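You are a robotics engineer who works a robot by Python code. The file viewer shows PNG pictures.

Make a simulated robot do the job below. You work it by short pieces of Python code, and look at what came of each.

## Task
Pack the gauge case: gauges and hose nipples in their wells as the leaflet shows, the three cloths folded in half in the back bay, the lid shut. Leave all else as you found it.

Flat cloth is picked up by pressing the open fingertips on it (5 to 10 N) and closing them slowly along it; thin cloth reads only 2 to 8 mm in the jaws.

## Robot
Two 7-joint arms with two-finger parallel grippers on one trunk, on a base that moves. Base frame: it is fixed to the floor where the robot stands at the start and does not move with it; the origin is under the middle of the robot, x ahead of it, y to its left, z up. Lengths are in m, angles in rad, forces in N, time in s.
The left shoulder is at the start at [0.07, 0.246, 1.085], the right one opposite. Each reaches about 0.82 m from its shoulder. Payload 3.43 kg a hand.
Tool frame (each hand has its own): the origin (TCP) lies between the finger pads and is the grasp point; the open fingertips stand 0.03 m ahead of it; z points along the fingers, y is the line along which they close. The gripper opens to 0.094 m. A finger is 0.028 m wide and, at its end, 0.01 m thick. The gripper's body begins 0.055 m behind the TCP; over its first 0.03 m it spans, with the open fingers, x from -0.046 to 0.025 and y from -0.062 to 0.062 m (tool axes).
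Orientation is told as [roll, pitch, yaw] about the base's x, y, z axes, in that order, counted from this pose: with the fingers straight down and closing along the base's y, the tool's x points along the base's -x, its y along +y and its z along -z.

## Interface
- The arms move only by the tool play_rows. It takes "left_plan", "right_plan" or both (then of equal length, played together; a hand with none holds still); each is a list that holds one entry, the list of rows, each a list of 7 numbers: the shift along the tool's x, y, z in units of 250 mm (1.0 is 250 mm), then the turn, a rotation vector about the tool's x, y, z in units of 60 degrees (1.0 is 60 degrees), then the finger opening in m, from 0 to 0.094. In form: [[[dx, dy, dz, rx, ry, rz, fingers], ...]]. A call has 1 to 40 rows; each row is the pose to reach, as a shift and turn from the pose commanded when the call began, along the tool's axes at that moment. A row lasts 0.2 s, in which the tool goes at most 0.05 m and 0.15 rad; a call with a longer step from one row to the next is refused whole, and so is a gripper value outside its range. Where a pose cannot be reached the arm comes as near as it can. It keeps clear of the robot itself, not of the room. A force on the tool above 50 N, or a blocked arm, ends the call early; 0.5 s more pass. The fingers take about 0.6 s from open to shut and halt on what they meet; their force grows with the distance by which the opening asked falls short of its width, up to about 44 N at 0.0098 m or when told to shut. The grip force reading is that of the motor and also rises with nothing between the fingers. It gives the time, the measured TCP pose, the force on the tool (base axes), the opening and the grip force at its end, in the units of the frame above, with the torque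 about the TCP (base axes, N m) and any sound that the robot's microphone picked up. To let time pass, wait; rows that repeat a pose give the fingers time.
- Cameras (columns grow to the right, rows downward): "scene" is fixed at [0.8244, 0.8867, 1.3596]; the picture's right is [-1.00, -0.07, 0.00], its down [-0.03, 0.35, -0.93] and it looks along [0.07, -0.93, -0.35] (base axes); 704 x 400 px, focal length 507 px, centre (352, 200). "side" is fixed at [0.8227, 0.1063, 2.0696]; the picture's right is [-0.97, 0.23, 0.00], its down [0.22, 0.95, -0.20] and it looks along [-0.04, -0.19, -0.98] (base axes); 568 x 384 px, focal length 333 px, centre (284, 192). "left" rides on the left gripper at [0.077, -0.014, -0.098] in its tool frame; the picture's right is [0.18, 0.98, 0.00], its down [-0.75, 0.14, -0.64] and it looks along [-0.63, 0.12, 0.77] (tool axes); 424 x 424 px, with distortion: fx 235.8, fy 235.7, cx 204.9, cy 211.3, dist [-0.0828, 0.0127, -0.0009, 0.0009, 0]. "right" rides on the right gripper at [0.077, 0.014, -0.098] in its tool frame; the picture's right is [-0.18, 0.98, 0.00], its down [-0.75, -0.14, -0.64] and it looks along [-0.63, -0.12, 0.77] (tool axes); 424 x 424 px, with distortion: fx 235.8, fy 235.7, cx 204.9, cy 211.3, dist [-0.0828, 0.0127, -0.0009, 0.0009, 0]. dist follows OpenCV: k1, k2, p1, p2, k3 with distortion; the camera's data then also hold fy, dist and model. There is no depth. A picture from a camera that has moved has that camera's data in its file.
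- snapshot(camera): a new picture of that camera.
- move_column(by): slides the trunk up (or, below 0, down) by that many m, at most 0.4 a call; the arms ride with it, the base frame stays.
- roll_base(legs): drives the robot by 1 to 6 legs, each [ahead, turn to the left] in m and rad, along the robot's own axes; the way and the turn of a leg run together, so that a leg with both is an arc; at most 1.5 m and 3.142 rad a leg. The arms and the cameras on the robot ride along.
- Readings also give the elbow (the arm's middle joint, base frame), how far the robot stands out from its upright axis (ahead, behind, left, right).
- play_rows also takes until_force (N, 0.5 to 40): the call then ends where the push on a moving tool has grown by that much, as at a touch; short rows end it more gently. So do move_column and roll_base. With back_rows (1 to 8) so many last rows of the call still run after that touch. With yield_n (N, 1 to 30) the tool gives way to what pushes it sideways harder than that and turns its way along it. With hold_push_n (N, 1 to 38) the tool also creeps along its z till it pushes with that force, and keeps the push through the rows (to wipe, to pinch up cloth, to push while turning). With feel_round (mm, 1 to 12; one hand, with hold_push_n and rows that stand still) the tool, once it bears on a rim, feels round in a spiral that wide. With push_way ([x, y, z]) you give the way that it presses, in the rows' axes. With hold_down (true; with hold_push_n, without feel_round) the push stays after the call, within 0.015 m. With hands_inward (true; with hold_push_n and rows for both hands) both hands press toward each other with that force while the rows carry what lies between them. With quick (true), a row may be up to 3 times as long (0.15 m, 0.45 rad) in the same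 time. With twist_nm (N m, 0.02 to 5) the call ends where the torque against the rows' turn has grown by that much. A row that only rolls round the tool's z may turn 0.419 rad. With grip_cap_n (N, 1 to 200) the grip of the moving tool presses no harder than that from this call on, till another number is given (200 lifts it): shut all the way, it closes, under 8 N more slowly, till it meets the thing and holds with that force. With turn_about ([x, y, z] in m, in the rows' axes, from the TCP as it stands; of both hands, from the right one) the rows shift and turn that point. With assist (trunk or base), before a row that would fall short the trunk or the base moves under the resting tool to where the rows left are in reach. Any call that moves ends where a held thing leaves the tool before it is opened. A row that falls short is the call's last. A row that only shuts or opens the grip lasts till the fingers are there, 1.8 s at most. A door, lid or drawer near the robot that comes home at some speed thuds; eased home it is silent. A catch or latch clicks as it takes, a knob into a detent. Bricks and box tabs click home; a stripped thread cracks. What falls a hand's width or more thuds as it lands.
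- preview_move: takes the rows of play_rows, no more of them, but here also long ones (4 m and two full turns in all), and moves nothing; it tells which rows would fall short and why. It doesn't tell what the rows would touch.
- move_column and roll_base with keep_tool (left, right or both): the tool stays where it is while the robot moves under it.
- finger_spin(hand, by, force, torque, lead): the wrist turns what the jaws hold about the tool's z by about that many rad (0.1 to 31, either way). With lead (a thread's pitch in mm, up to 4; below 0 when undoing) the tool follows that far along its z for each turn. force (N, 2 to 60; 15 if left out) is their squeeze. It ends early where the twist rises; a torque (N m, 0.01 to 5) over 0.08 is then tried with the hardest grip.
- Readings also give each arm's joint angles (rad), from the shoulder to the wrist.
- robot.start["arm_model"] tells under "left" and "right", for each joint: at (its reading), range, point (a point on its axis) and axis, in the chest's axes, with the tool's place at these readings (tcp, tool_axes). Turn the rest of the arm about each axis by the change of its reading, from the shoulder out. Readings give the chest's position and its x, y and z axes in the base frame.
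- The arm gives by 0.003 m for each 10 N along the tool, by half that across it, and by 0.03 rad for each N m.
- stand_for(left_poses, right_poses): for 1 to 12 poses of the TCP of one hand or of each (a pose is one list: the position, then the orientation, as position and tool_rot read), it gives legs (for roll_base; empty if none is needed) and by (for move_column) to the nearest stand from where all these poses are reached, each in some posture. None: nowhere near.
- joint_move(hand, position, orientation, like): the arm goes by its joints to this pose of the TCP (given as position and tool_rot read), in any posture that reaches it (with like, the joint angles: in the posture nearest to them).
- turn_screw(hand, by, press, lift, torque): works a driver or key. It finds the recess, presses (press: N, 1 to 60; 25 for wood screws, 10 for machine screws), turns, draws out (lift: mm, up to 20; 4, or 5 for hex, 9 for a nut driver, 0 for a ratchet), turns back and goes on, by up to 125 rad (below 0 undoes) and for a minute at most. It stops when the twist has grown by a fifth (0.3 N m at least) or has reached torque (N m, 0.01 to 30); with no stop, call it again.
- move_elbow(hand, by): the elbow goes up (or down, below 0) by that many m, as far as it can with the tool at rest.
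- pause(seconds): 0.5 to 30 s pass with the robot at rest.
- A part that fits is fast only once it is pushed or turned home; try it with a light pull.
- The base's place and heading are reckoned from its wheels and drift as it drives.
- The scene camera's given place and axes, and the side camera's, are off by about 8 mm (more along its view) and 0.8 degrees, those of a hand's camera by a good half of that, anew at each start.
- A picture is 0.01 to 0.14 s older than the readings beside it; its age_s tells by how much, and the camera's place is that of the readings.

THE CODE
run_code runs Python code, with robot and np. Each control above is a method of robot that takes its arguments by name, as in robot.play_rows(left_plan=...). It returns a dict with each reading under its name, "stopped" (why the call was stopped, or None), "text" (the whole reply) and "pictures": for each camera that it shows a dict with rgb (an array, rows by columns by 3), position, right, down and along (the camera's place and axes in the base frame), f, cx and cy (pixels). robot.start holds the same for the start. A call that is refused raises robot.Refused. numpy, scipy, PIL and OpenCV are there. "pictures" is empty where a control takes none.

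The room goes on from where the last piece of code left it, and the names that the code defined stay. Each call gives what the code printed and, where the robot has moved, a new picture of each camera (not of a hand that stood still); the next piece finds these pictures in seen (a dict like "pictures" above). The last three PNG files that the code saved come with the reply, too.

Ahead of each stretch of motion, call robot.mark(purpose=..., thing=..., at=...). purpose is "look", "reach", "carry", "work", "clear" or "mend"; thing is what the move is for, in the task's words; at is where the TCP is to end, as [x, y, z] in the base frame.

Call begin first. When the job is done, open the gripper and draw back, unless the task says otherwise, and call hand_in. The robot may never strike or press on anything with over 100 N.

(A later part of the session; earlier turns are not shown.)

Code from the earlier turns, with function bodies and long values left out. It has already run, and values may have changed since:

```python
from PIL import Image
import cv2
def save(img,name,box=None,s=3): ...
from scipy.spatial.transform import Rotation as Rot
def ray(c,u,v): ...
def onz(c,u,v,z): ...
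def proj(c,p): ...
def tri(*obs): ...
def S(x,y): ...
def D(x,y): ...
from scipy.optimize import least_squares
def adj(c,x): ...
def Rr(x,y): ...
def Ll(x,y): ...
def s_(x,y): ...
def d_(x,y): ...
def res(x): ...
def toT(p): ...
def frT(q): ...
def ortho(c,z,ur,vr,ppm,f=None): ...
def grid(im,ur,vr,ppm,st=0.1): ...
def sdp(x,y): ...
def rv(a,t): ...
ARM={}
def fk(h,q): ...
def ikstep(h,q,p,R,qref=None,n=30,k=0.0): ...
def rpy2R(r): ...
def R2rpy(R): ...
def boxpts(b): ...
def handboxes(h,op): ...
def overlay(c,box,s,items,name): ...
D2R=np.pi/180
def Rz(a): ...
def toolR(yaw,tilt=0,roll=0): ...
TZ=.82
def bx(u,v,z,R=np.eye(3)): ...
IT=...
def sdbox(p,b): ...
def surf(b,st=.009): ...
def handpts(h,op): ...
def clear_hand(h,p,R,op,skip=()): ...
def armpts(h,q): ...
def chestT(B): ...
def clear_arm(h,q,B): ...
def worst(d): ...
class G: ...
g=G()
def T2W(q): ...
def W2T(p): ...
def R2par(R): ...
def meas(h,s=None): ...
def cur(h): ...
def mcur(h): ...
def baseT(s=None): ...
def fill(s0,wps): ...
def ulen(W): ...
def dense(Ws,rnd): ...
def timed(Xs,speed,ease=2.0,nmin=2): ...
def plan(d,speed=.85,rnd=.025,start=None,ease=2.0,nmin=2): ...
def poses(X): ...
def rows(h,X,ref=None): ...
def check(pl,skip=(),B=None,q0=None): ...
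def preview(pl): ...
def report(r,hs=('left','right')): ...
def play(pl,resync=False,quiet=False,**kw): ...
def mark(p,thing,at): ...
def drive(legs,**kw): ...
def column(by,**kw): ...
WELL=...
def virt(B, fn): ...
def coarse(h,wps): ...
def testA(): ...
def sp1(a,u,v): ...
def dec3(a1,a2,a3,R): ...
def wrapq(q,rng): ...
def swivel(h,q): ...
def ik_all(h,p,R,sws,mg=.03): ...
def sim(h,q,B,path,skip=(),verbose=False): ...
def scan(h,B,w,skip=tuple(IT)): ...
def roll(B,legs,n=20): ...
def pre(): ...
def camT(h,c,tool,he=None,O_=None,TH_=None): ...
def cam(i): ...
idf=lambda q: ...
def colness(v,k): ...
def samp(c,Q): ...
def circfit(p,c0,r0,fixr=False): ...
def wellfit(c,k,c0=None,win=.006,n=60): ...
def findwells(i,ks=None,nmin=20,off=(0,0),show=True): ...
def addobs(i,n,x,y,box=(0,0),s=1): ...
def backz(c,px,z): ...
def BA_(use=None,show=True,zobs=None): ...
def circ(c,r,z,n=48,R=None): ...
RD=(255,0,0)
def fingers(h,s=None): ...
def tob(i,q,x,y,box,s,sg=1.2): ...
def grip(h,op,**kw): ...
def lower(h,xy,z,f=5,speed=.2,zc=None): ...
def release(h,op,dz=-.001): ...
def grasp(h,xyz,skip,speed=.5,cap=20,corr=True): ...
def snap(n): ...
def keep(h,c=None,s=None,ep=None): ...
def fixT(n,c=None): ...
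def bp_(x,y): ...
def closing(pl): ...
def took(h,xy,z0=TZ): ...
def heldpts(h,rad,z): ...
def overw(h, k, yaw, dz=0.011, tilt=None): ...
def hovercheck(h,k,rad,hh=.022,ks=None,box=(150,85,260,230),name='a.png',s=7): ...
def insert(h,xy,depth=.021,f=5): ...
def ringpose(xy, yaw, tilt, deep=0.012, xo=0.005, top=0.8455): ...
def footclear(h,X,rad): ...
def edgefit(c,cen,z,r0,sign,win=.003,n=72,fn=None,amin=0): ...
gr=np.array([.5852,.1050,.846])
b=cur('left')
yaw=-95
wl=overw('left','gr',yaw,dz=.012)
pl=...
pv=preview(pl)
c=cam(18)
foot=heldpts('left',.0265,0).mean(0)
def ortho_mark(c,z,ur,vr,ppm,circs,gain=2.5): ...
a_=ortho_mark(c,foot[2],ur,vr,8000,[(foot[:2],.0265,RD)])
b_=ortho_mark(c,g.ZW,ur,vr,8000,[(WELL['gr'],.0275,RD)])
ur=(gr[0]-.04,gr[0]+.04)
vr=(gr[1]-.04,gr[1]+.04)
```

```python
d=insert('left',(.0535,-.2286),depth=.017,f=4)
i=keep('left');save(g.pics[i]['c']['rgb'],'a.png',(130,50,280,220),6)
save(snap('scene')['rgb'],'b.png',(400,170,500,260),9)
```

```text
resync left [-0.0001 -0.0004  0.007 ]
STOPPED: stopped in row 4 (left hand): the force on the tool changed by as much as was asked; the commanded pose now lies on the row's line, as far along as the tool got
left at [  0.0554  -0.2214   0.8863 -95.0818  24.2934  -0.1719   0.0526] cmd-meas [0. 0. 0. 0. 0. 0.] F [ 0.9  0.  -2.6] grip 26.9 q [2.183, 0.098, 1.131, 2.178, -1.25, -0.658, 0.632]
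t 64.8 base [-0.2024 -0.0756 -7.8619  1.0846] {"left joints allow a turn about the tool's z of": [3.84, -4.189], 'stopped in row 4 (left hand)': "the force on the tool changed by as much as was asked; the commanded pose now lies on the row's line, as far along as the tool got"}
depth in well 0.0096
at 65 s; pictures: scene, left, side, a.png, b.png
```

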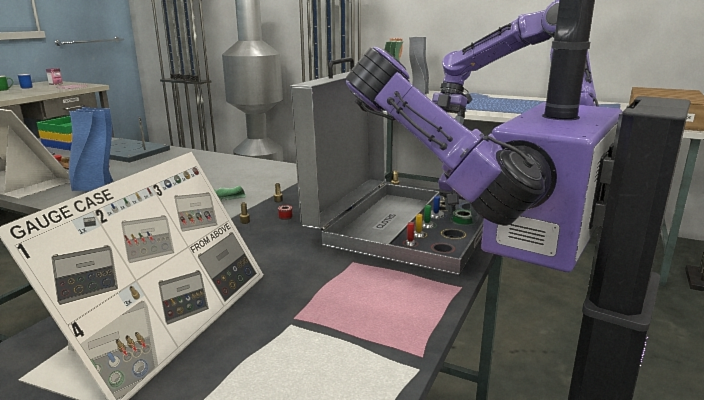

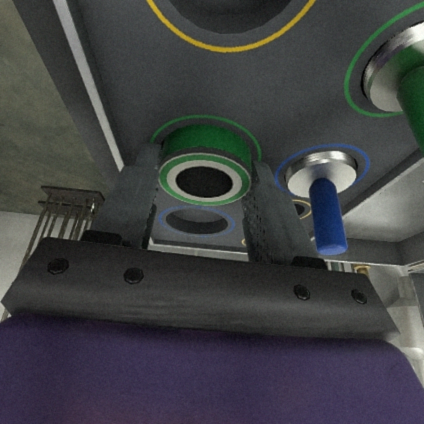

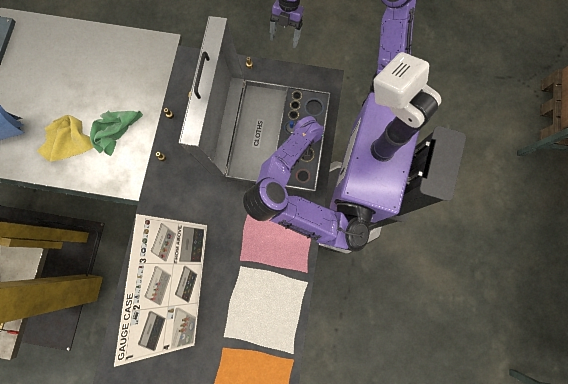

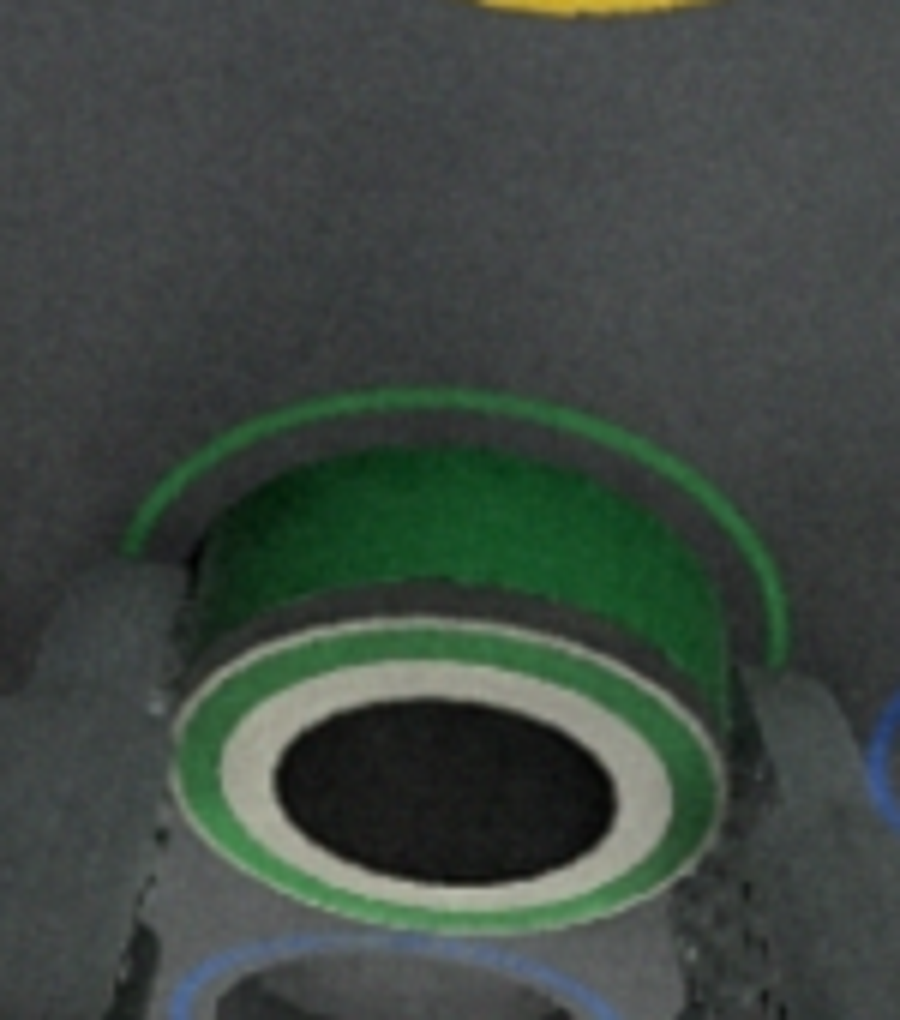

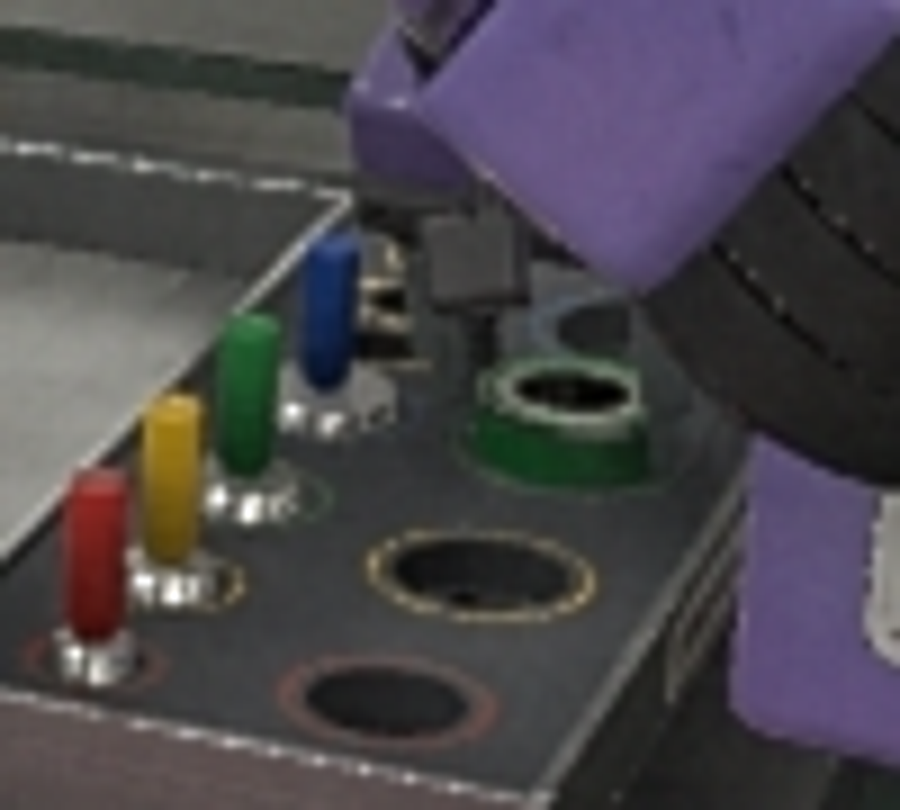

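```python
mark('clear','green ring gauge',cur('left')+[0,0,.09,0,0,0,0])
r=grip('left',.066)
i=keep('left');c=cam(i);w=WELL['gr']+np.array([.0003,.0005])
overlay(c,(130,70,280,220),6,[(circ(w,.0265,.863),RD,True),(circ(w,.016,.863),RD,True)],'a.png')
for z in(.860,.862,.864,.866): print(z,edgefit(c,w,z,.016,1))
print(w)
```

```text
left at [  0.0554  -0.2215   0.8863 -95.0818  24.2934  -0.1719   0.0656] cmd-meas [-0.      0.0001  0.      0.     -0.      0.    ] F [ 1.  -0.   0.3] grip 0.1 q [2.183, 0.098, 1.131, 2.176, -1.25, -0.656, 0.632]
t 65.4 base [-0.2026 -0.0754 -7.8619  1.0848] {'left_mean force': [0.87, -0.09, -0.75], 'right_mean force': [-0.32, 0.67, -0.17], "left joints allow a turn about the tool's z of": [3.84, -4.189]}
0.86 (array([ 0.0552, -0.2349]), np.float64(0.01747828901010191), 72, 0.00010206700399628216)
0.862 (array([ 0.0551, -0.232 ]), np.float64(0.017062259313332787), 72, 9.873572427061228e-05)
0.864 (array([ 0.055 , -0.2291]), np.float64(0.01664618275452684), 72, 9.561174185814015e-05)
0.866 (array([ 0.055 , -0.2262]), np.float64(0.016229811048949692), 72, 9.244832383700437e-05)
[ 0.054  -0.2268]
at 65 s; pictures: scene, left, side, a.png
```

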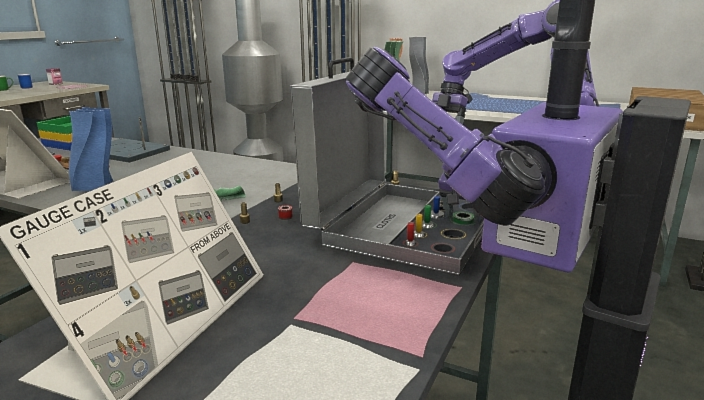

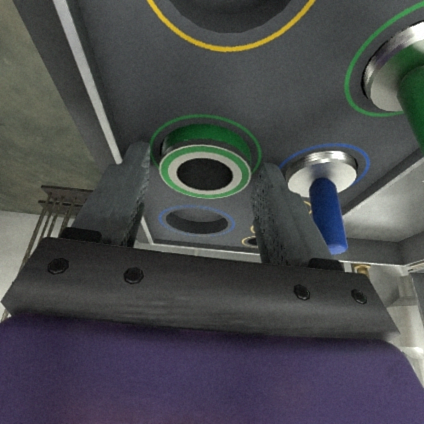

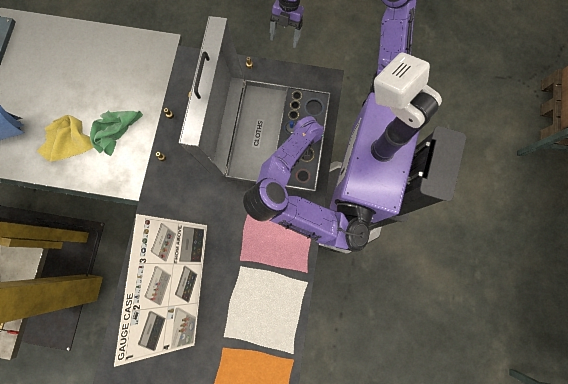

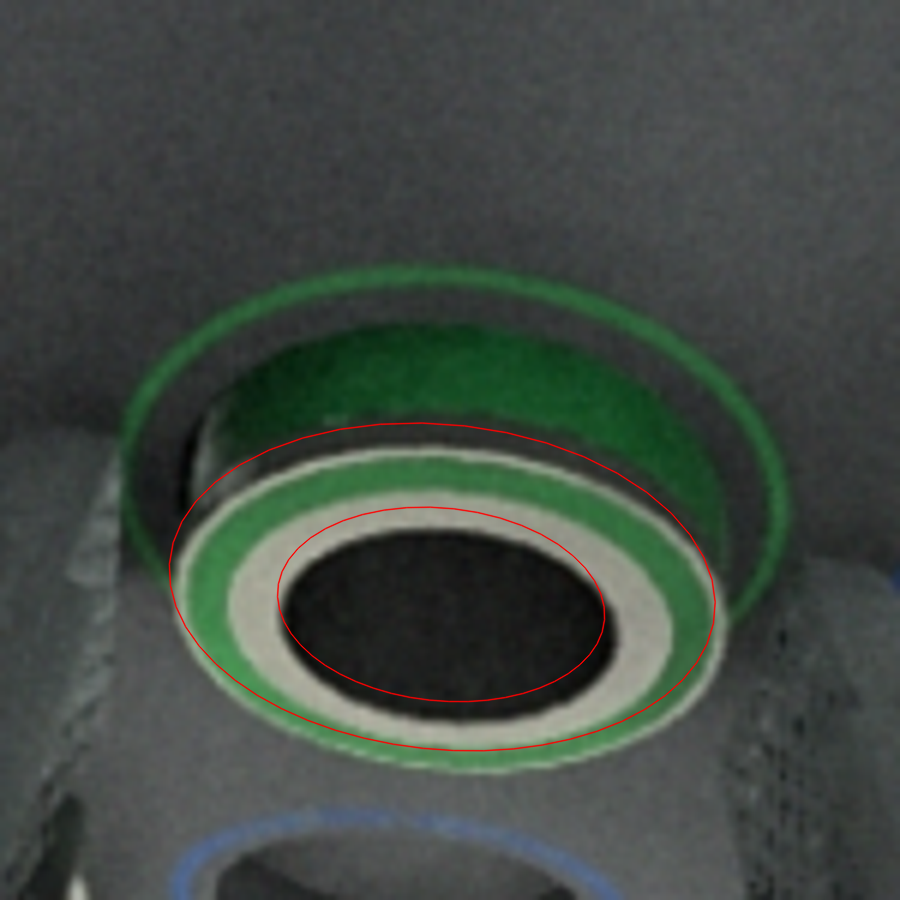

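```python
IT['gr_']=(*WELL['gr'],.027,.046)
for k in('br','yr','rr'): IT[k]=(*IT[k][:3],.028)
data=[]
for pl_,s0,s1 in g.log:
    for h,X in pl_.items():
        q0=np.array(s0[h+'_joint angles']);q1=np.array(s1[h+'_joint angles'])
        if len(X)<5 or s1['stopped']: continue
        # the rows in chest axes, pinned to the pose reached at the end
        t1,R1,_,_=fk(h,q1);pe,Re=X[-1,:3],toolR(*X[-1,3:6]);Rb=R1@Re.T
        path=[(t1+Rb@(p-pe),Rb@R) for p,R,op in poses(X)]
        data.append((h,q0,q1,path))
def ikrun(h,q,path,W,kc,sub=2):
    A=ARM[h];mid=A['rng'].mean(1);hw=np.ptp(A['rng'],axis=1)/2;q=q.copy();Q=[]
    for p,R in path:
        for it in range(4):
            t,Rc,ps,axs=fk(h,q);e=np.r_[p-t,Rot.from_matrix(R@Rc.T).as_rotvec()]
            J=np.vstack([np.cross(axs,t-ps).T,axs.T]);Jw=J*W;Ji=Jw.T@np.linalg.inv(Jw@Jw.T+1e-6*np.eye(6))
            dq=W*(Ji@e)*(.5 if it==0 else 1)
            x=(q-mid)/hw;pull=-(kc[0]*x+kc[1]*x**5+kc[2]*(q-A['q0']))/4
            dq+=W*((np.eye(7)-Ji@Jw)@pull);q=q+dq
        Q.append(q.copy())
    return np.array(Q)
def ikres(x): 
    W=np.exp(np.r_[0,x[:6]]);return np.array([swivel(h,ikrun(h,q0,path,W,x[6:])[-1])-swivel(h,q1) for h,q0,q1,path in data])
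print(len(data));print(np.array([(swivel(h,q0),swivel(h,q1)) for h,q0,q1,p in data]).T.round(2))
print(ikres(np.zeros(9)).round(2))
s=least_squares(lambda x:np.r_[ikres(x),.02*x[:6]],np.zeros(9),max_nfev=15,diff_step=1e-3);print(s.x,ikres(s.x).round(2));IKX=s.x
```

```text
18
[[ 0.16 -0.58  1.26  1.18  0.87  1.11  1.08  0.87 -0.44  1.6  -0.31  1.53 -0.32  1.   -0.36  0.14  0.92  0.91]
 [ 1.27 -0.44  1.18  0.88  1.11  1.08  0.88  1.6  -0.31  1.53 -0.32  0.98 -0.36  0.92  0.11  0.39  0.91  0.9 ]]
[-0.35 -0.    0.02 -0.01  0.01  0.02 -0.03  0.    0.    0.   -0.02 -0.03  0.01  0.04 -0.6  -0.01  0.01 -0.01]
[ 0.124   0.2852 -0.0395  0.839   0.9463  0.2091 -0.0095  0.0956  0.0072] [ 0.01 -0.03 -0.05  0.01  0.06 -0.01 -0.01  0.01 -0.02  0.    0.01 -0.    0.03  0.01 -0.05 -0.01 -0.06  0.07]
at 65 s; pictures: none, as the robot has not moved
```

```python
def sim(h,q,B,path,skip=(),verbose=False):
    c,Rb=chestT(B);Q=ikrun(h,np.array(q,float),[((p-c)@Rb,Rb.T@R) for p,R,op in path],np.exp(np.r_[0,IKX[:6]]),IKX[6:])
    A=ARM[h];wa=('',9);wh=('',9);Lm=[];mg=(9,0)
    for q,(p,R,op) in zip(Q,path):
        Rr=Rb.T@R@A['R'].T;L=np.linalg.norm((p-c)@Rb-Rr@(A['tcp']-A['pt'][5])-A['pt'][1]);Lm.append(L)
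        m=np.minimum(q-A['rng'][:,0],A['rng'][:,1]-q)
        if m.min()<mg[0]: mg=(round(float(m.min()),2),int(m.argmin())+1)
        a=worst(clear_arm(h,q,B));b=worst(clear_hand(h,p,R,op,skip))
        if verbose: print(p.round(3),round(L,3),round(swivel(h,q),2),q.round(2),a,b)
        if a[1]<wa[1]:wa=a
        if b[1]<wh[1]:wh=b
    return Q,('lim',mg,'L',round(float(min(Lm)),3),round(float(max(Lm)),3),'sw',round(float(swivel(h,Q[-1])),2)),wa,wh
def ringpose(xy,yaw,tilt,deep=.013,xo=.005,top=.848):
    R=toolR(yaw,tilt);return list(np.r_[np.r_[xy[:2],top-deep]-R@[xo,0,.03],yaw,tilt,0])
def nippose(xy,yaw,tilt,top=.875):
    R=toolR(yaw,tilt);return list(np.r_[np.r_[xy[:2],top-.026]-R@[0.003,0,.03],yaw,tilt,0])
for yaw in(150,165,180,195):
    print(yaw,[(tl,)+worst(clear_hand('right',np.array(ringpose(IT['br'],yaw,tl)[:3]),toolR(yaw,tl),.078,('br','yr','table'))) for tl in(20,25,30,35,40)])
def best(B,fn,xy,top,op,tilts,yaws,skip,sws=(0,.35,.7)):
    c,Rb=chestT(B);out=[]
    for tl in tilts:
        for yaw in yaws:
            w=fn(xy,yaw,tl,top=top);p=np.array(w[:3]);R=toolR(*w[3:6]);sols,L=ik_all('right',(p-c)@Rb,Rb.T@R,sws)
            sols=[(s,q) for s,q in sols if q[5]<0]
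            if len(sols)<2 or L>.612: continue
            out.append((min(worst(clear_arm('right',q,B))[1] for s,q in sols),tl,yaw,round(float(L),2)))
    return max(out) if out else None
for z in(1.12,1.25):
  for uc in(.2,.3):
    for H in(105,125,145,165):
        B=[uc,-.805,H,z];c,Rb=chestT(B);S_=c+Rb@ARM['right']['pt'][1];o=[]
        for k in('yr','br','rr'): o.append((k,best(B,ringpose,IT[k],.848,.07,(28,) if k=='br' else (0,24),(180,) if k=='br' else (90,120,150),()),best(B,ringpose,WELL[k],.868,.07,(28,) if k=='br' else(0,24),(90,110,150),())))
        o.append(('n1',best(B,nippose,IT['n1'],.875,.04,(0,24),(90,120),()),best(B,nippose,WELL['n_a'],.893,.04,(0,24),(90,150),())))
        print(z,uc,H,S_[:2].round(2),o)
```

```text
150 [(20, 'lid', -0.016), (25, 'lid', -0.013), (30, 'lid', -0.01), (35, 'lid', -0.01), (40, 'lid', -0.009)]
165 [(20, 'lid', -0.005), (25, 'lid', -0.003), (30, 'lid', -0.0), (35, 'lid', 0.002), (40, 'lid', 0.003)]
180 [(20, 'lid', -0.002), (25, 'lid', 0.007), (30, 'lid', 0.01), (35, 'lid', 0.011), (40, 'lid', 0.011)]
195 [(20, 'lid', -0.005), (25, 'lid', -0.003), (30, 'lid', -0.0), (35, 'lid', 0.002), (40, 'lid', 0.003)]
1.12 0.2 105 [ 0.42 -0.67] [('yr', (0.104, 24, 150, 0.39), (-0.021, 24, 90, 0.59)), ('br', (0.029, 28, 180, 0.45), (0.017, 28, 90, 0.45)), ('rr', (0.044, 24, 120, 0.51), None), ('n1', (0.048, 24, 120, 0.61), (0.011, 24, 90, 0.42))]
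1.12 0.2 125 [ 0.36 -0.61] [('yr', (0.116, 24, 120, 0.33), (-0.02, 0, 150, 0.57)), ('br', (0.018, 28, 180, 0.41), (0.014, 28, 150, 0.33)), ('rr', (0.03, 24, 120, 0.47), (-0.022, 24, 90, 0.57)), ('n1', (0.001, 24, 90, 0.55), (0.019, 24, 90, 0.34))]
1.12 0.2 145 [ 0.28 -0.56] [('yr', None, (0.003, 0, 150, 0.49)), ('br', (0.0, 28, 180, 0.41), (0.032, 28, 90, 0.28)), ('rr', (0.006, 24, 120, 0.47), (0.021, 0, 150, 0.57)), ('n1', (-0.029, 24, 90, 0.55), (0.057, 0, 150, 0.32))]
1.12 0.2 165 [ 0.2  -0.55] [('yr', None, (0.048, 0, 150, 0.45)), ('br', None, None), ('rr', (-0.014, 24, 120, 0.52), (0.057, 0, 150, 0.53)), ('n1', (-0.07, 24, 90, 0.59), None)]
1.12 0.3 105 [ 0.52 -0.67] [('yr', (0.128, 24, 150, 0.35), None), ('br', (0.054, 28, 180, 0.44), (-0.011, 28, 150, 0.49)), ('rr', (0.092, 24, 150, 0.53), None), ('n1', (0.104, 24, 120, 0.58), (-0.005, 24, 90, 0.5))]
1.12 0.3 125 [ 0.46 -0.61] [('yr', (0.112, 24, 150, 0.31), (-0.051, 24, 110, 0.55)), ('br', (0.042, 28, 180, 0.38), (0.002, 28, 150, 0.4)), ('rr', (0.066, 24, 120, 0.44), None), ('n1', (0.061, 24, 120, 0.53), (0.005, 24, 90, 0.41))]
1.12 0.3 145 [ 0.38 -0.56] [('yr', None, (-0.036, 24, 110, 0.47)), ('br', (0.027, 28, 180, 0.36), (-0.01, 28, 90, 0.36)), ('rr', (0.022, 24, 90, 0.4), (-0.045, 24, 90, 0.55)), ('n1', (0.001, 24, 120, 0.53), (-0.008, 24, 90, 0.32))]
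1.12 0.3 165 [ 0.3  -0.55] [('yr', None, (0.033, 24, 110, 0.4)), ('br', None, (0.023, 28, 90, 0.28)), ('rr', (0.002, 24, 120, 0.46), (0.009, 0, 150, 0.56)), ('n1', (-0.024, 24, 90, 0.53), (-0.004, 0, 150, 0.32))]
1.25 0.2 105 [ 0.42 -0.67] [('yr', (0.124, 24, 150, 0.43), (0.005, 24, 110, 0.6)), ('br', (0.036, 28, 180, 0.5), (0.063, 28, 110, 0.46)), ('rr', (0.066, 24, 120, 0.55), None), ('n1', None, (0.048, 24, 90, 0.46))]
1.25 0.2 125 [ 0.36 -0.61] [('yr', (0.111, 24, 150, 0.42), (0.038, 24, 90, 0.53)), ('br', (0.034, 28, 180, 0.45), (0.077, 28, 90, 0.41)), ('rr', (0.062, 24, 120, 0.51), (0.018, 24, 90, 0.6)), ('n1', (0.041, 24, 90, 0.58), (0.069, 24, 90, 0.38))]
1.25 0.2 145 [ 0.28 -0.56] [('yr', (0.092, 24, 120, 0.41), (0.064, 24, 90, 0.46)), ('br', (0.024, 28, 180, 0.45), (0.088, 28, 110, 0.31)), ('rr', (0.045, 24, 120, 0.51), (0.055, 24, 90, 0.53)), ('n1', (0.023, 24, 90, 0.58), (0.073, 24, 90, 0.31))]
1.25 0.2 165 [ 0.2  -0.55] [('yr', None, (0.1, 24, 90, 0.41)), ('br', (-0.003, 28, 180, 0.49), (0.124, 28, 110, 0.26)), ('rr', (0.007, 24, 120, 0.56), (0.1, 0, 150, 0.55)), ('n1', None, (0.081, 24, 90, 0.26))]
1.25 0.3 105 [ 0.52 -0.67] [('yr', (0.139, 24, 150, 0.4), None), ('br', (0.054, 28, 180, 0.49), None), ('rr', (0.108, 24, 150, 0.56), None), ('n1', (0.11, 24, 120, 0.61), (0.007, 0, 150, 0.58))]
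1.25 0.3 125 [ 0.46 -0.61] [('yr', (0.142, 24, 150, 0.37), (-0.001, 24, 110, 0.58)), ('br', (0.048, 28, 180, 0.43), (0.055, 28, 110, 0.46)), ('rr', (0.092, 24, 150, 0.51), None), ('n1', (0.088, 24, 120, 0.57), (0.055, 24, 90, 0.45))]
1.25 0.3 145 [ 0.38 -0.56] [('yr', (0.097, 24, 120, 0.34), (0.03, 24, 110, 0.5)), ('br', (0.044, 28, 180, 0.41), (0.057, 28, 90, 0.41)), ('rr', (0.063, 24, 120, 0.47), (0.01, 24, 110, 0.56)), ('n1', (0.051, 24, 90, 0.53), (0.053, 24, 90, 0.37))]
1.25 0.3 165 [ 0.3  -0.55] [('yr', (0.053, 0, 90, 0.4), (0.055, 24, 90, 0.45)), ('br', (0.03, 28, 180, 0.44), (0.08, 28, 110, 0.32)), ('rr', (0.051, 24, 120, 0.5), (0.046, 24, 90, 0.52)), ('n1', (0.032, 24, 90, 0.56), (0.066, 24, 90, 0.31))]
at 65 s; pictures: none, as the robot has not moved
```

```python
def up(w,z,du=0,dv=0): return [w[0]+du,w[1]+dv,z,w[3],w[4],w[5]]
def cyc(pick,place,vx,zt=1.30,op=.07,upick=.53,ulow=None):
    ym=(pick[3]+place[3])/2;tm=(pick[4]+place[4])/2
    du=max(0,upick-pick[0]-.19*np.sin(pick[4]*D2R)*(-np.cos(pick[3]*D2R))*.5)
    return [up(pick,.93,du*.7),up(pick,1.1,du),[pick[0]+du,(pick[1]+vx)/2,zt,pick[3],pick[4],0],[.38,vx,zt+.02,ym,tm,0],[.2,(place[1]+vx)/2,zt-.02,place[3],place[4],0],up(place,1.05,.04),up(place,.96),place]
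def trial(B,items,q=None,verbose=False):
    c,Rb=chestT(B);res=[]
    for n,(k,pick,place,vx) in enumerate(items):
        wps=cyc(pick,place,vx)
        if q is None:
            sols,L=ik_all('right',(np.array(pick[:3])-c)@Rb,Rb.T@toolR(*pick[3:6]),[.6,.3,0.]);sols=[s for s in sols if s[1][5]<0];q=sols[0][1]
        else:
            back=cyc(pick,last,vx)[::-1][1:]+[pick];X=plan({'right':back},start={'right':np.r_[last,.07]},rnd=.03)['right']
            Q,e,wa,wh=sim('right',q,B,poses(X),tuple(IT));q=Q[-1];res.append(('to '+k,e,wa))
        X=plan({'right':wps},start={'right':np.r_[pick,.07]},rnd=.03)['right']
        Q,e,wa,wh=sim('right',q,B,poses(X),tuple(IT),verbose);q=Q[-1];last=place;res.append((k,e,wa,wh))
    return res
for B in([.15,-.805,125,1.255],[.2,-.805,135,1.255],[.25,-.805,150,1.255]):
    print(B)
    items=[('yr',ringpose(IT['yr'],110,20),ringpose(WELL['yr'],95,20,top=.87),-.15),('br',ringpose(IT['br'],180,30),ringpose(WELL['br'],110,30,top=.87),-.15),
           ('rr',ringpose(IT['rr'],110,24),ringpose(WELL['rr'],95,24,top=.87),-.1),('n1',nippose(IT['n1'],100,24),nippose(WELL['n_a'],150,24,top=.893),-.1)]
    for x_ in trial(B,items): print('   ',x_)
```

```text
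[0.15, -0.805, 125, 1.255]
    ('yr', ('lim', (-0.66, 3), 'L', 0.343, 0.512, 'sw', 0.14), ('lid', 0.093), ('handle', 0.033))
    ('to br', ('lim', (-0.7, 3), 'L', 0.44, 0.523, 'sw', 1.0), ('lid', 0.062))
    ('br', ('lim', (0.01, 4), 'L', 0.255, 0.522, 'sw', 1.54), ('lid', -0.077), ('lid', 0.01))
    ('to rr', ('lim', (0.02, 4), 'L', 0.258, 0.523, 'sw', 1.32), ('lid', -0.072))
    ('rr', ('lim', (0.48, 6), 'L', 0.476, 0.571, 'sw', 0.85), ('handle', 0.026), ('handle', 0.04))
    ('to n1', ('lim', (0.33, 1), 'L', 0.492, 0.609, 'sw', 0.28), ('lid', 0.014))
    ('n1', ('lim', (0.06, 1), 'L', 0.295, 0.606, 'sw', -0.33), ('lid', 0.024), ('handle', 0.044))
[0.2, -0.805, 135, 1.255]
    ('yr', ('lim', (-0.6, 3), 'L', 0.316, 0.499, 'sw', 0.13), ('lid', 0.093), ('handle', 0.033))
    ('to br', ('lim', (-0.61, 3), 'L', 0.422, 0.498, 'sw', 1.4), ('lid', 0.062))
    ('br', ('lim', (-0.09, 3), 'L', 0.246, 0.497, 'sw', 1.66), ('lid', -0.085), ('lid', 0.01))
    ('to rr', ('lim', (-0.01, 4), 'L', 0.249, 0.497, 'sw', 1.61), ('lid', -0.084))
    ('rr', ('lim', (0.25, 2), 'L', 0.447, 0.557, 'sw', 1.05), ('handle', -0.02), ('handle', 0.04))
    ('to n1', ('lim', (0.14, 6), 'L', 0.47, 0.582, 'sw', 1.68), ('handle', -0.006))
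    ('n1', ('lim', (0.08, 4), 'L', 0.275, 0.579, 'sw', 1.27), ('lid', -0.067), ('handle', 0.044))
[0.25, -0.805, 150, 1.255]
    ('yr', ('lim', (-1.11, 2), 'L', 0.309, 0.474, 'sw', -0.41), ('lid', 0.083), ('handle', 0.033))
    ('to br', ('lim', (-0.51, 2), 'L', 0.395, 0.485, 'sw', 1.86), ('lid', 0.062))
    ('br', ('lim', (-0.22, 2), 'L', 0.221, 0.484, 'sw', 1.74), ('lid', -0.087), ('lid', 0.01))
    ('to rr', ('lim', (-0.15, 2), 'L', 0.223, 0.484, 'sw', 1.85), ('lid', -0.087))
    ('rr', ('lim', (-0.09, 2), 'L', 0.433, 0.531, 'sw', 1.3), ('handle', -0.05), ('handle', 0.04))
    ('to n1', ('lim', (-1.75, 6), 'L', 0.448, 0.57, 'sw', -3.13), ('handle', -0.051))
    ('n1', ('lim', (-1.71, 6), 'L', 0.248, 0.566, 'sw', 1.49), ('lid', -0.075), ('handle', 0.044))
at 65 s; pictures: none, as the robot has not moved
```

```python
def seg(q,B,start,wps,name,op=.07,rnd=.03,verbose=False,skip=None):
    X=plan({'right':wps},start={'right':np.r_[start[:6],op]},rnd=rnd)['right']
    Q,e,wa,wh=sim('right',q,B,poses(X),tuple(IT) if skip is None else skip,verbose);print('   ',name,len(X),e,wa,wh,Q[-1].round(1));return Q[-1],X[-1]
def moved(w,B1,B2):
    c1,R1=chestT(B1);c2,R2=chestT(B2);p=c2+R2@(R1.T@(np.array(w[:3])-c1));return list(np.r_[p,w[3]+B2[2]-B1[2],w[4],w[5]])
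def sweep(q,w,B1,B2):
    o=[]
    for f in np.linspace(0,1,15):
        B=np.array(B1)*(1-f)+np.array(B2)*f;x=moved(w,B1,B);o.append(min(worst(clear_arm('right',q,B)),worst(clear_hand('right',np.array(x[:3]),toolR(*x[3:6]),.07)),key=lambda a:a[1]))
    return min(o,key=lambda a:a[1])
def startq(B,w,sw):
    c,Rb=chestT(B);sols,L=ik_all('right',(np.array(w[:3])-c)@Rb,Rb.T@toolR(*w[3:6]),[sw]);return [s for s in sols if s[1][5]<0][0][1]
for uc,HP,HQ in((.30,112,162),(.33,120,170),(.27,105,155)):
  for sw0 in(0,.5):
    BP=[uc,-.805,HP,1.255];BQ=[uc,-.805,HQ,1.255];print(BP,BQ,sw0)
    pk=ringpose(IT['yr'],120,20);q=startq(BP,pk,sw0)
    top=[.53,-.2,1.33,120,20,0]
    q,w=seg(q,BP,pk,[up(pk,.95),[.53,-.22,1.2],top],'yr up');print('    sweep',sweep(q,w,BP,BQ));w=moved(w,BP,BQ)
    pc=ringpose(WELL['yr'],100,20,top=.87);q,w=seg(q,BQ,w,[up(pc,1.1,.03),up(pc,.96),pc],'yr down')
    top=[.12,-.2,1.33,140,20,0]
    q,w=seg(q,BQ,w,[up(pc,.96),up(pc,1.1,.03),top],'up');print('    sweep',sweep(q,w,BQ,BP));w=moved(w,BQ,BP)
    pk=ringpose(IT['br'],180,30);q,w=seg(q,BP,w,[[.50,-.22,1.15,150,25,0],up(pk,.96,.04),pk],'to br')
    pc=ringpose(WELL['br'],150,30,top=.87)
    q,w=seg(q,BP,w,[up(pk,.96,.04),[.49,-.2,1.2,170],[.46,-.17,1.33,160],[.27,-.19,1.33,150],[.12,-.28,1.12],up(pc,.96),pc],'br over')
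    pk=nippose(IT['n1'],100,24)
    q,w=seg(q,BP,w,[up(pc,.96),[.12,-.28,1.12],[.27,-.19,1.33,130],[.5,-.12,1.33,110],[.58,-.08,1.15,100,24],up(pk,.96),pk],'to n1')
    pc=nippose(WELL['n_a'],150,24,top=.893)
    q,w=seg(q,BP,w,[up(pk,.96),[.58,-.08,1.15],[.5,-.12,1.33,110],[.27,-.19,1.33,130],[.15,-.26,1.12,150],up(pc,.97),pc],'n1 over')
```

```text
[0.3, -0.805, 112, 1.255] [0.3, -0.805, 162, 1.255] 0
Traceback (most recent call last):
  File "code47", line 17, in <module>
    pk=ringpose(IT['yr'],120,20);q=startq(BP,pk,sw0)
                                   ~~~~~~^^^^^^^^^^^
  File "code47", line 13, in startq
    c,Rb=chestT(B);sols,L=ik_all('right',(np.array(w[:3])-c)@Rb,Rb.T@toolR(*w[3:6]),[sw]);return [s for s in sols if s[1][5]<0][0][1]
                                                                                                 ~~~~~~~~~~~~~~~~~~~~~~~~~~~~~~^^^
IndexError: list index out of range
at 65 s; pictures: none, as the robot has not moved
```

```python
def startq(B,w,sw):
    c,Rb=chestT(B);sols,L=ik_all('right',(np.array(w[:3])-c)@Rb,Rb.T@toolR(*w[3:6]),np.arange(-1,2,.1),mg=.15);sols=[s for s in sols if s[1][5]<0]
    print('    swivels',[round(float(s),1) for s,q in sols]);return min(sols,key=lambda s:abs(s[0]-sw))[1]
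def full(uc,HP,HQ,sw0,vc=-.805):
    BP=[uc,vc,HP,1.255];BQ=[uc,vc,HQ,1.255];print(BP,BQ,sw0)
    pk=ringpose(IT['yr'],120,20);q=startq(BP,pk,sw0)
    top=[.53,-.2,1.33,120,20,0]
    q,w=seg(q,BP,pk,[up(pk,.95),[.53,-.22,1.2],top],'yr up');print('    sweep',sweep(q,w,BP,BQ));w=moved(w,BP,BQ)
    pc=ringpose(WELL['yr'],100,20,top=.87);q,w=seg(q,BQ,w,[up(pc,1.1,.03),up(pc,.96),pc],'yr down')
    top=[.12,-.2,1.33,140,20,0]
    q,w=seg(q,BQ,w,[up(pc,.96),up(pc,1.1,.03),top],'up');print('    sweep',sweep(q,w,BQ,BP));w=moved(w,BQ,BP)
    pk=ringpose(IT['br'],180,30);q,w=seg(q,BP,w,[[.50,-.22,1.15,150,25,0],up(pk,.96,.04),pk],'to br')
    pc=ringpose(WELL['br'],150,30,top=.87)
    q,w=seg(q,BP,w,[up(pk,.96,.04),[.49,-.2,1.2,170],[.46,-.17,1.33,160],[.27,-.19,1.33,150],[.12,-.28,1.12],up(pc,.96),pc],'br over')
    pk=nippose(IT['n1'],100,24)
    q,w=seg(q,BP,w,[up(pc,.96),[.12,-.28,1.12],[.27,-.19,1.33,130],[.5,-.12,1.33,110],[.58,-.08,1.15,100,24],up(pk,.96),pk],'to n1')
    pc=nippose(WELL['n_a'],150,24,top=.893)
    q,w=seg(q,BP,w,[up(pk,.96),[.58,-.08,1.15],[.5,-.12,1.33,110],[.27,-.19,1.33,130],[.15,-.26,1.12,150],up(pc,.97),pc],'n1 over')
for uc,HP,HQ in((.30,112,162),(.33,120,170),(.27,105,155)):
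  for sw0 in(-.3,.7): full(uc,HP,HQ,sw0)
```

```text
[0.3, -0.805, 112, 1.255] [0.3, -0.805, 162, 1.255] -0.3
    swivels [-0.9, -0.8, -0.7, -0.6, -0.5, -0.4, -0.3, -0.2, 0.5, 0.6, 0.7, 0.8, 0.9, 1.1, 1.2, 1.3, 1.4, 1.5, 1.6, 1.7, 1.8, 1.9]
    yr up 14 ('lim', (0.12, 2), 'L', 0.318, 0.47, 'sw', -0.58) ('lid', 0.064) ('lid', 0.063) [ 2.7 -0.3 -0.9  1.6  1.3 -1.6 -0.6]
    sweep ('handle', 0.054)
    yr down 17 ('lim', (0.1, 2), 'L', 0.403, 0.467, 'sw', -0.47) ('lid', 0.098) ('case', 0.071) [ 2.   0.2 -0.6  1.7  1.3 -0.2 -0.5]
    up 13 ('lim', (0.06, 2), 'L', 0.393, 0.46, 'sw', -0.66) ('lid', 0.098) ('case', 0.081) [ 2.7 -0.3 -1.3  1.9  1.2 -1.5 -0.5]
    sweep ('handle', 0.054)
    to br 18 ('lim', (0.04, 2), 'L', 0.386, 0.467, 'sw', -0.43) ('lid', 0.001) ('lid', 0.008) [ 1.9  0.1 -0.4  1.7  1.7 -1.  -2.4]
    br over 30 ('lim', (-0.17, 2), 'L', 0.425, 0.499, 'sw', 0.28) ('lid', 0.004) ('lid', 0.009) [ 2.  -0.3  0.4  1.5  0.8  0.2 -1.2]
    to n1 31 ('lim', (-0.0, 2), 'L', 0.437, 0.577, 'sw', -0.16) ('lid', 0.077) ('handle', 0.054) [ 1.8  0.5 -0.2  1.   0.8 -0.5 -0.8]
    n1 over 30 ('lim', (-0.05, 2), 'L', 0.447, 0.574, 'sw', 0.13) ('lid', 0.048) ('handle', 0.054) [ 2.  -0.2  0.3  1.6  0.6 -0.1 -0.9]
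[0.3, -0.805, 112, 1.255] [0.3, -0.805, 162, 1.255] 0.7
    swivels [-0.9, -0.8, -0.7, -0.6, -0.5, -0.4, -0.3, -0.2, 0.5, 0.6, 0.7, 0.8, 0.9, 1.1, 1.2, 1.3, 1.4, 1.5, 1.6, 1.7, 1.8, 1.9]
    yr up 14 ('lim', (0.09, 5), 'L', 0.318, 0.47, 'sw', -0.64) ('lid', 0.099) ('lid', 0.063) [ 2.7 -0.3 -1.   1.6 -2.8  1.6  1.5]
    sweep ('handle', 0.054)
    yr down 17 ('lim', (0.03, 2), 'L', 0.403, 0.467, 'sw', -0.83) ('lid', 0.098) ('case', 0.071) [ 1.8  0.  -0.8  1.7 -1.6  0.5  2.4]
    up 13 ('lim', (0.03, 2), 'L', 0.393, 0.46, 'sw', -0.78) ('lid', 0.098) ('case', 0.081) [ 2.6 -0.4 -1.4  1.9 -2.7  1.6  1.6]
    sweep ('handle', 0.054)
    to br 18 ('lim', (0.01, 2), 'L', 0.386, 0.467, 'sw', -0.22) ('lid', 0.029) ('lid', 0.008) [ 2.   0.2 -0.3  1.7 -2.1  0.9  0.2]
    br over 30 ('lim', (-0.42, 2), 'L', 0.425, 0.499, 'sw', 0.48) ('lid', 0.031) ('lid', 0.009) [ 1.9 -0.2  0.5  1.5 -2.  -0.3  1.6]
    to n1 31 ('lim', (0.19, 1), 'L', 0.437, 0.577, 'sw', 0.6) ('lid', 0.052) ('handle', 0.054) [ 1.7  0.9  0.4  1.  -0.6 -0.5  0. ]
    n1 over 30 ('lim', (0.08, 1), 'L', 0.447, 0.574, 'sw', 0.24) ('lid', 0.038) ('handle', 0.054) [ 2.  -0.1  0.3  1.6 -0.9 -0.1  0.4]
[0.33, -0.805, 120, 1.255] [0.33, -0.805, 170, 1.255] -0.3
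    swivels [-1.0, -0.9, -0.8, -0.7, -0.6, -0.5, -0.4, -0.3, -0.2, 0.6, 0.8, 0.9, 1.0, 1.1, 1.2, 1.3, 1.4, 1.5, 1.6, 1.7, 1.8, 1.9]
    yr up 14 ('lim', (0.09, 2), 'L', 0.292, 0.448, 'sw', -0.61) ('lid', 0.064) ('lid', 0.063) [ 2.7 -0.3 -1.1  1.7  1.3 -1.6 -0.7]
    sweep ('handle', 0.054)
    yr down 17 ('lim', (0.09, 2), 'L', 0.394, 0.462, 'sw', -0.54) ('lid', 0.1) ('case', 0.071) [ 2.   0.3 -0.7  1.7  1.5 -0.3 -0.6]
    up 13 ('lim', (0.12, 2), 'L', 0.391, 0.458, 'sw', -0.72) ('lid', 0.1) ('case', 0.081) [ 2.6 -0.3 -1.5  1.9  1.3 -1.6 -0.6]
    sweep ('handle', 0.054)
    to br 18 ('lim', (0.06, 2), 'L', 0.367, 0.444, 'sw', -0.62) ('lid', -0.024) ('lid', 0.008) [ 1.9  0.  -0.6  1.8  2.  -1.2 -2.5]
    br over 30 ('lim', (-0.25, 2), 'L', 0.398, 0.481, 'sw', 0.37) ('lid', -0.022) ('lid', 0.009) [ 1.9 -0.2  0.4  1.6  0.8  0.3 -1.3]
    to n1 31 ('lim', (-0.0, 1), 'L', 0.421, 0.552, 'sw', -0.1) ('lid', 0.071) ('handle', 0.054) [ 1.9  0.6 -0.3  1.2  0.9 -0.4 -0.9]
    n1 over 30 ('lim', (-0.12, 2), 'L', 0.431, 0.548, 'sw', 0.16) ('lid', 0.049) ('handle', 0.054) [ 2.1 -0.1  0.2  1.7  0.8  0.  -1.1]
[0.33, -0.805, 120, 1.255] [0.33, -0.805, 170, 1.255] 0.7
    swivels [-1.0, -0.9, -0.8, -0.7, -0.6, -0.5, -0.4, -0.3, -0.2, 0.6, 0.8, 0.9, 1.0, 1.1, 1.2, 1.3, 1.4, 1.5, 1.6, 1.7, 1.8, 1.9]
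    yr up 14 ('lim', (-0.41, 3), 'L', 0.292, 0.448, 'sw', 1.07) ('lid', 0.102) ('lid', 0.063) [ 0.4  2.3  3.   1.7 -0.3 -1.6  0.5]
    sweep ('handle', 0.054)
    yr down 17 ('lim', (-0.37, 3), 'L', 0.394, 0.462, 'sw', 1.11) ('handle', -0.022) ('case', 0.071) [ 0.2  1.6  2.4  1.7 -1.7 -1.1  1.8]
    up 13 ('lim', (-0.07, 3), 'L', 0.391, 0.458, 'sw', 1.6) ('handle', -0.017) ('case', 0.081) [ 1.   2.2  2.6  1.9 -0.5 -2.1  1.2]
    sweep ('lid', 0.05)
    to br 18 ('lim', (-0.05, 3), 'L', 0.367, 0.444, 'sw', 1.19) ('lid', 0.062) ('lid', 0.008) [ 1.4  1.4  1.1  1.8 -1.  -0.7 -0.9]
    br over 30 ('lim', (0.55, 4), 'L', 0.398, 0.481, 'sw', 1.06) ('lid', -0.016) ('lid', 0.009) [ 1.6  0.3  0.9  1.6 -2.  -0.7  1.4]
    to n1 31 ('lim', (0.46, 1), 'L', 0.421, 0.552, 'sw', 0.73) ('lid', -0.011) ('handle', 0.054) [ 1.8  1.1  0.4  1.2 -1.  -0.5  0.3]
    n1 over 30 ('lim', (0.33, 1), 'L', 0.431, 0.548, 'sw', 0.68) ('lid', -0.009) ('handle', 0.054) [ 1.9  0.3  0.6  1.7 -1.7 -0.4  1.2]
[0.27, -0.805, 105, 1.255] [0.27, -0.805, 155, 1.255] -0.3
    swivels [-0.8, -0.7, -0.6, -0.5, -0.4, -0.3, -0.2, -0.1, 0.5, 0.6, 0.7, 0.8, 0.9, 1.0, 1.1, 1.2, 1.3, 1.5, 1.6, 1.7, 1.8, 1.9]
    yr up 14 ('lim', (0.14, 2), 'L', 0.345, 0.494, 'sw', -0.56) ('lid', 0.062) ('lid', 0.063) [ 2.7 -0.2 -0.8  1.5  1.3 -1.6 -0.6]
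    sweep ('handle', 0.054)
    yr down 17 ('lim', (0.11, 2), 'L', 0.41, 0.49, 'sw', -0.43) ('lid', 0.1) ('case', 0.071) [ 2.   0.1 -0.5  1.7  1.2 -0.2 -0.4]
    up 13 ('lim', (0.04, 2), 'L', 0.396, 0.463, 'sw', -0.6) ('lid', 0.1) ('case', 0.081) [ 2.8 -0.4 -1.1  1.8  1.2 -1.5 -0.5]
    sweep ('handle', 0.054)
    to br 18 ('lim', (0.03, 2), 'L', 0.402, 0.491, 'sw', -0.26) ('lid', 0.022) ('lid', 0.008) [ 1.9  0.1 -0.3  1.5  1.5 -0.9 -2.4]
    br over 30 ('lim', (-0.1, 2), 'L', 0.449, 0.522, 'sw', 0.25) ('lid', 0.025) ('lid', 0.009) [ 2.  -0.4  0.4  1.5  0.8  0.1 -1.2]
    to n1 31 ('lim', (-0.01, 2), 'L', 0.449, 0.603, 'sw', -0.22) ('lid', 0.068) ('handle', 0.054) [ 1.6  0.4 -0.2  0.7  0.8 -0.6 -0.6]
    n1 over 30 ('lim', (0.01, 2), 'L', 0.459, 0.6, 'sw', 0.14) ('lid', 0.046) ('handle', 0.054) [ 2.  -0.3  0.3  1.6  0.5 -0.1 -0.9]
[0.27, -0.805, 105, 1.255] [0.27, -0.805, 155, 1.255] 0.7
    swivels [-0.8, -0.7, -0.6, -0.5, -0.4, -0.3, -0.2, -0.1, 0.5, 0.6, 0.7, 0.8, 0.9, 1.0, 1.1, 1.2, 1.3, 1.5, 1.6, 1.7, 1.8, 1.9]
    yr up 14 ('lim', (0.05, 5), 'L', 0.345, 0.494, 'sw', -0.58) ('lid', 0.1) ('lid', 0.063) [ 2.7 -0.3 -0.9  1.5 -2.8  1.6  1.6]
    sweep ('handle', 0.054)
    yr down 17 ('lim', (0.02, 2), 'L', 0.41, 0.49, 'sw', -0.76) ('lid', 0.1) ('case', 0.071) [ 1.8 -0.1 -0.7  1.7 -1.7  0.5  2.4]
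    up 13 ('lim', (-0.0, 2), 'L', 0.396, 0.463, 'sw', -0.73) ('lid', 0.1) ('case', 0.081) [ 2.7 -0.4 -1.2  1.8 -2.8  1.6  1.7]
    sweep ('handle', 0.054)
    to br 18 ('lim', (-0.01, 2), 'L', 0.402, 0.491, 'sw', -0.2) ('lid', 0.029) ('lid', 0.008) [ 1.9  0.2 -0.2  1.5 -2.2  0.9  0.3]
    br over 30 ('lim', (-0.38, 2), 'L', 0.449, 0.522, 'sw', 0.41) ('lid', 0.031) ('lid', 0.009) [ 1.9 -0.3  0.5  1.5 -2.  -0.2  1.6]
    to n1 31 ('lim', (0.04, 2), 'L', 0.449, 0.603, 'sw', 0.31) ('lid', 0.06) ('handle', 0.054) [ 1.6  0.6  0.3  0.7 -0.  -0.6 -0.3]
    n1 over 30 ('lim', (0.15, 1), 'L', 0.459, 0.6, 'sw', 0.22) ('lid', 0.038) ('handle', 0.054) [ 2.  -0.2  0.3  1.6 -0.1 -0.1 -0.3]
at 65 s; pictures: none, as the robot has not moved
```

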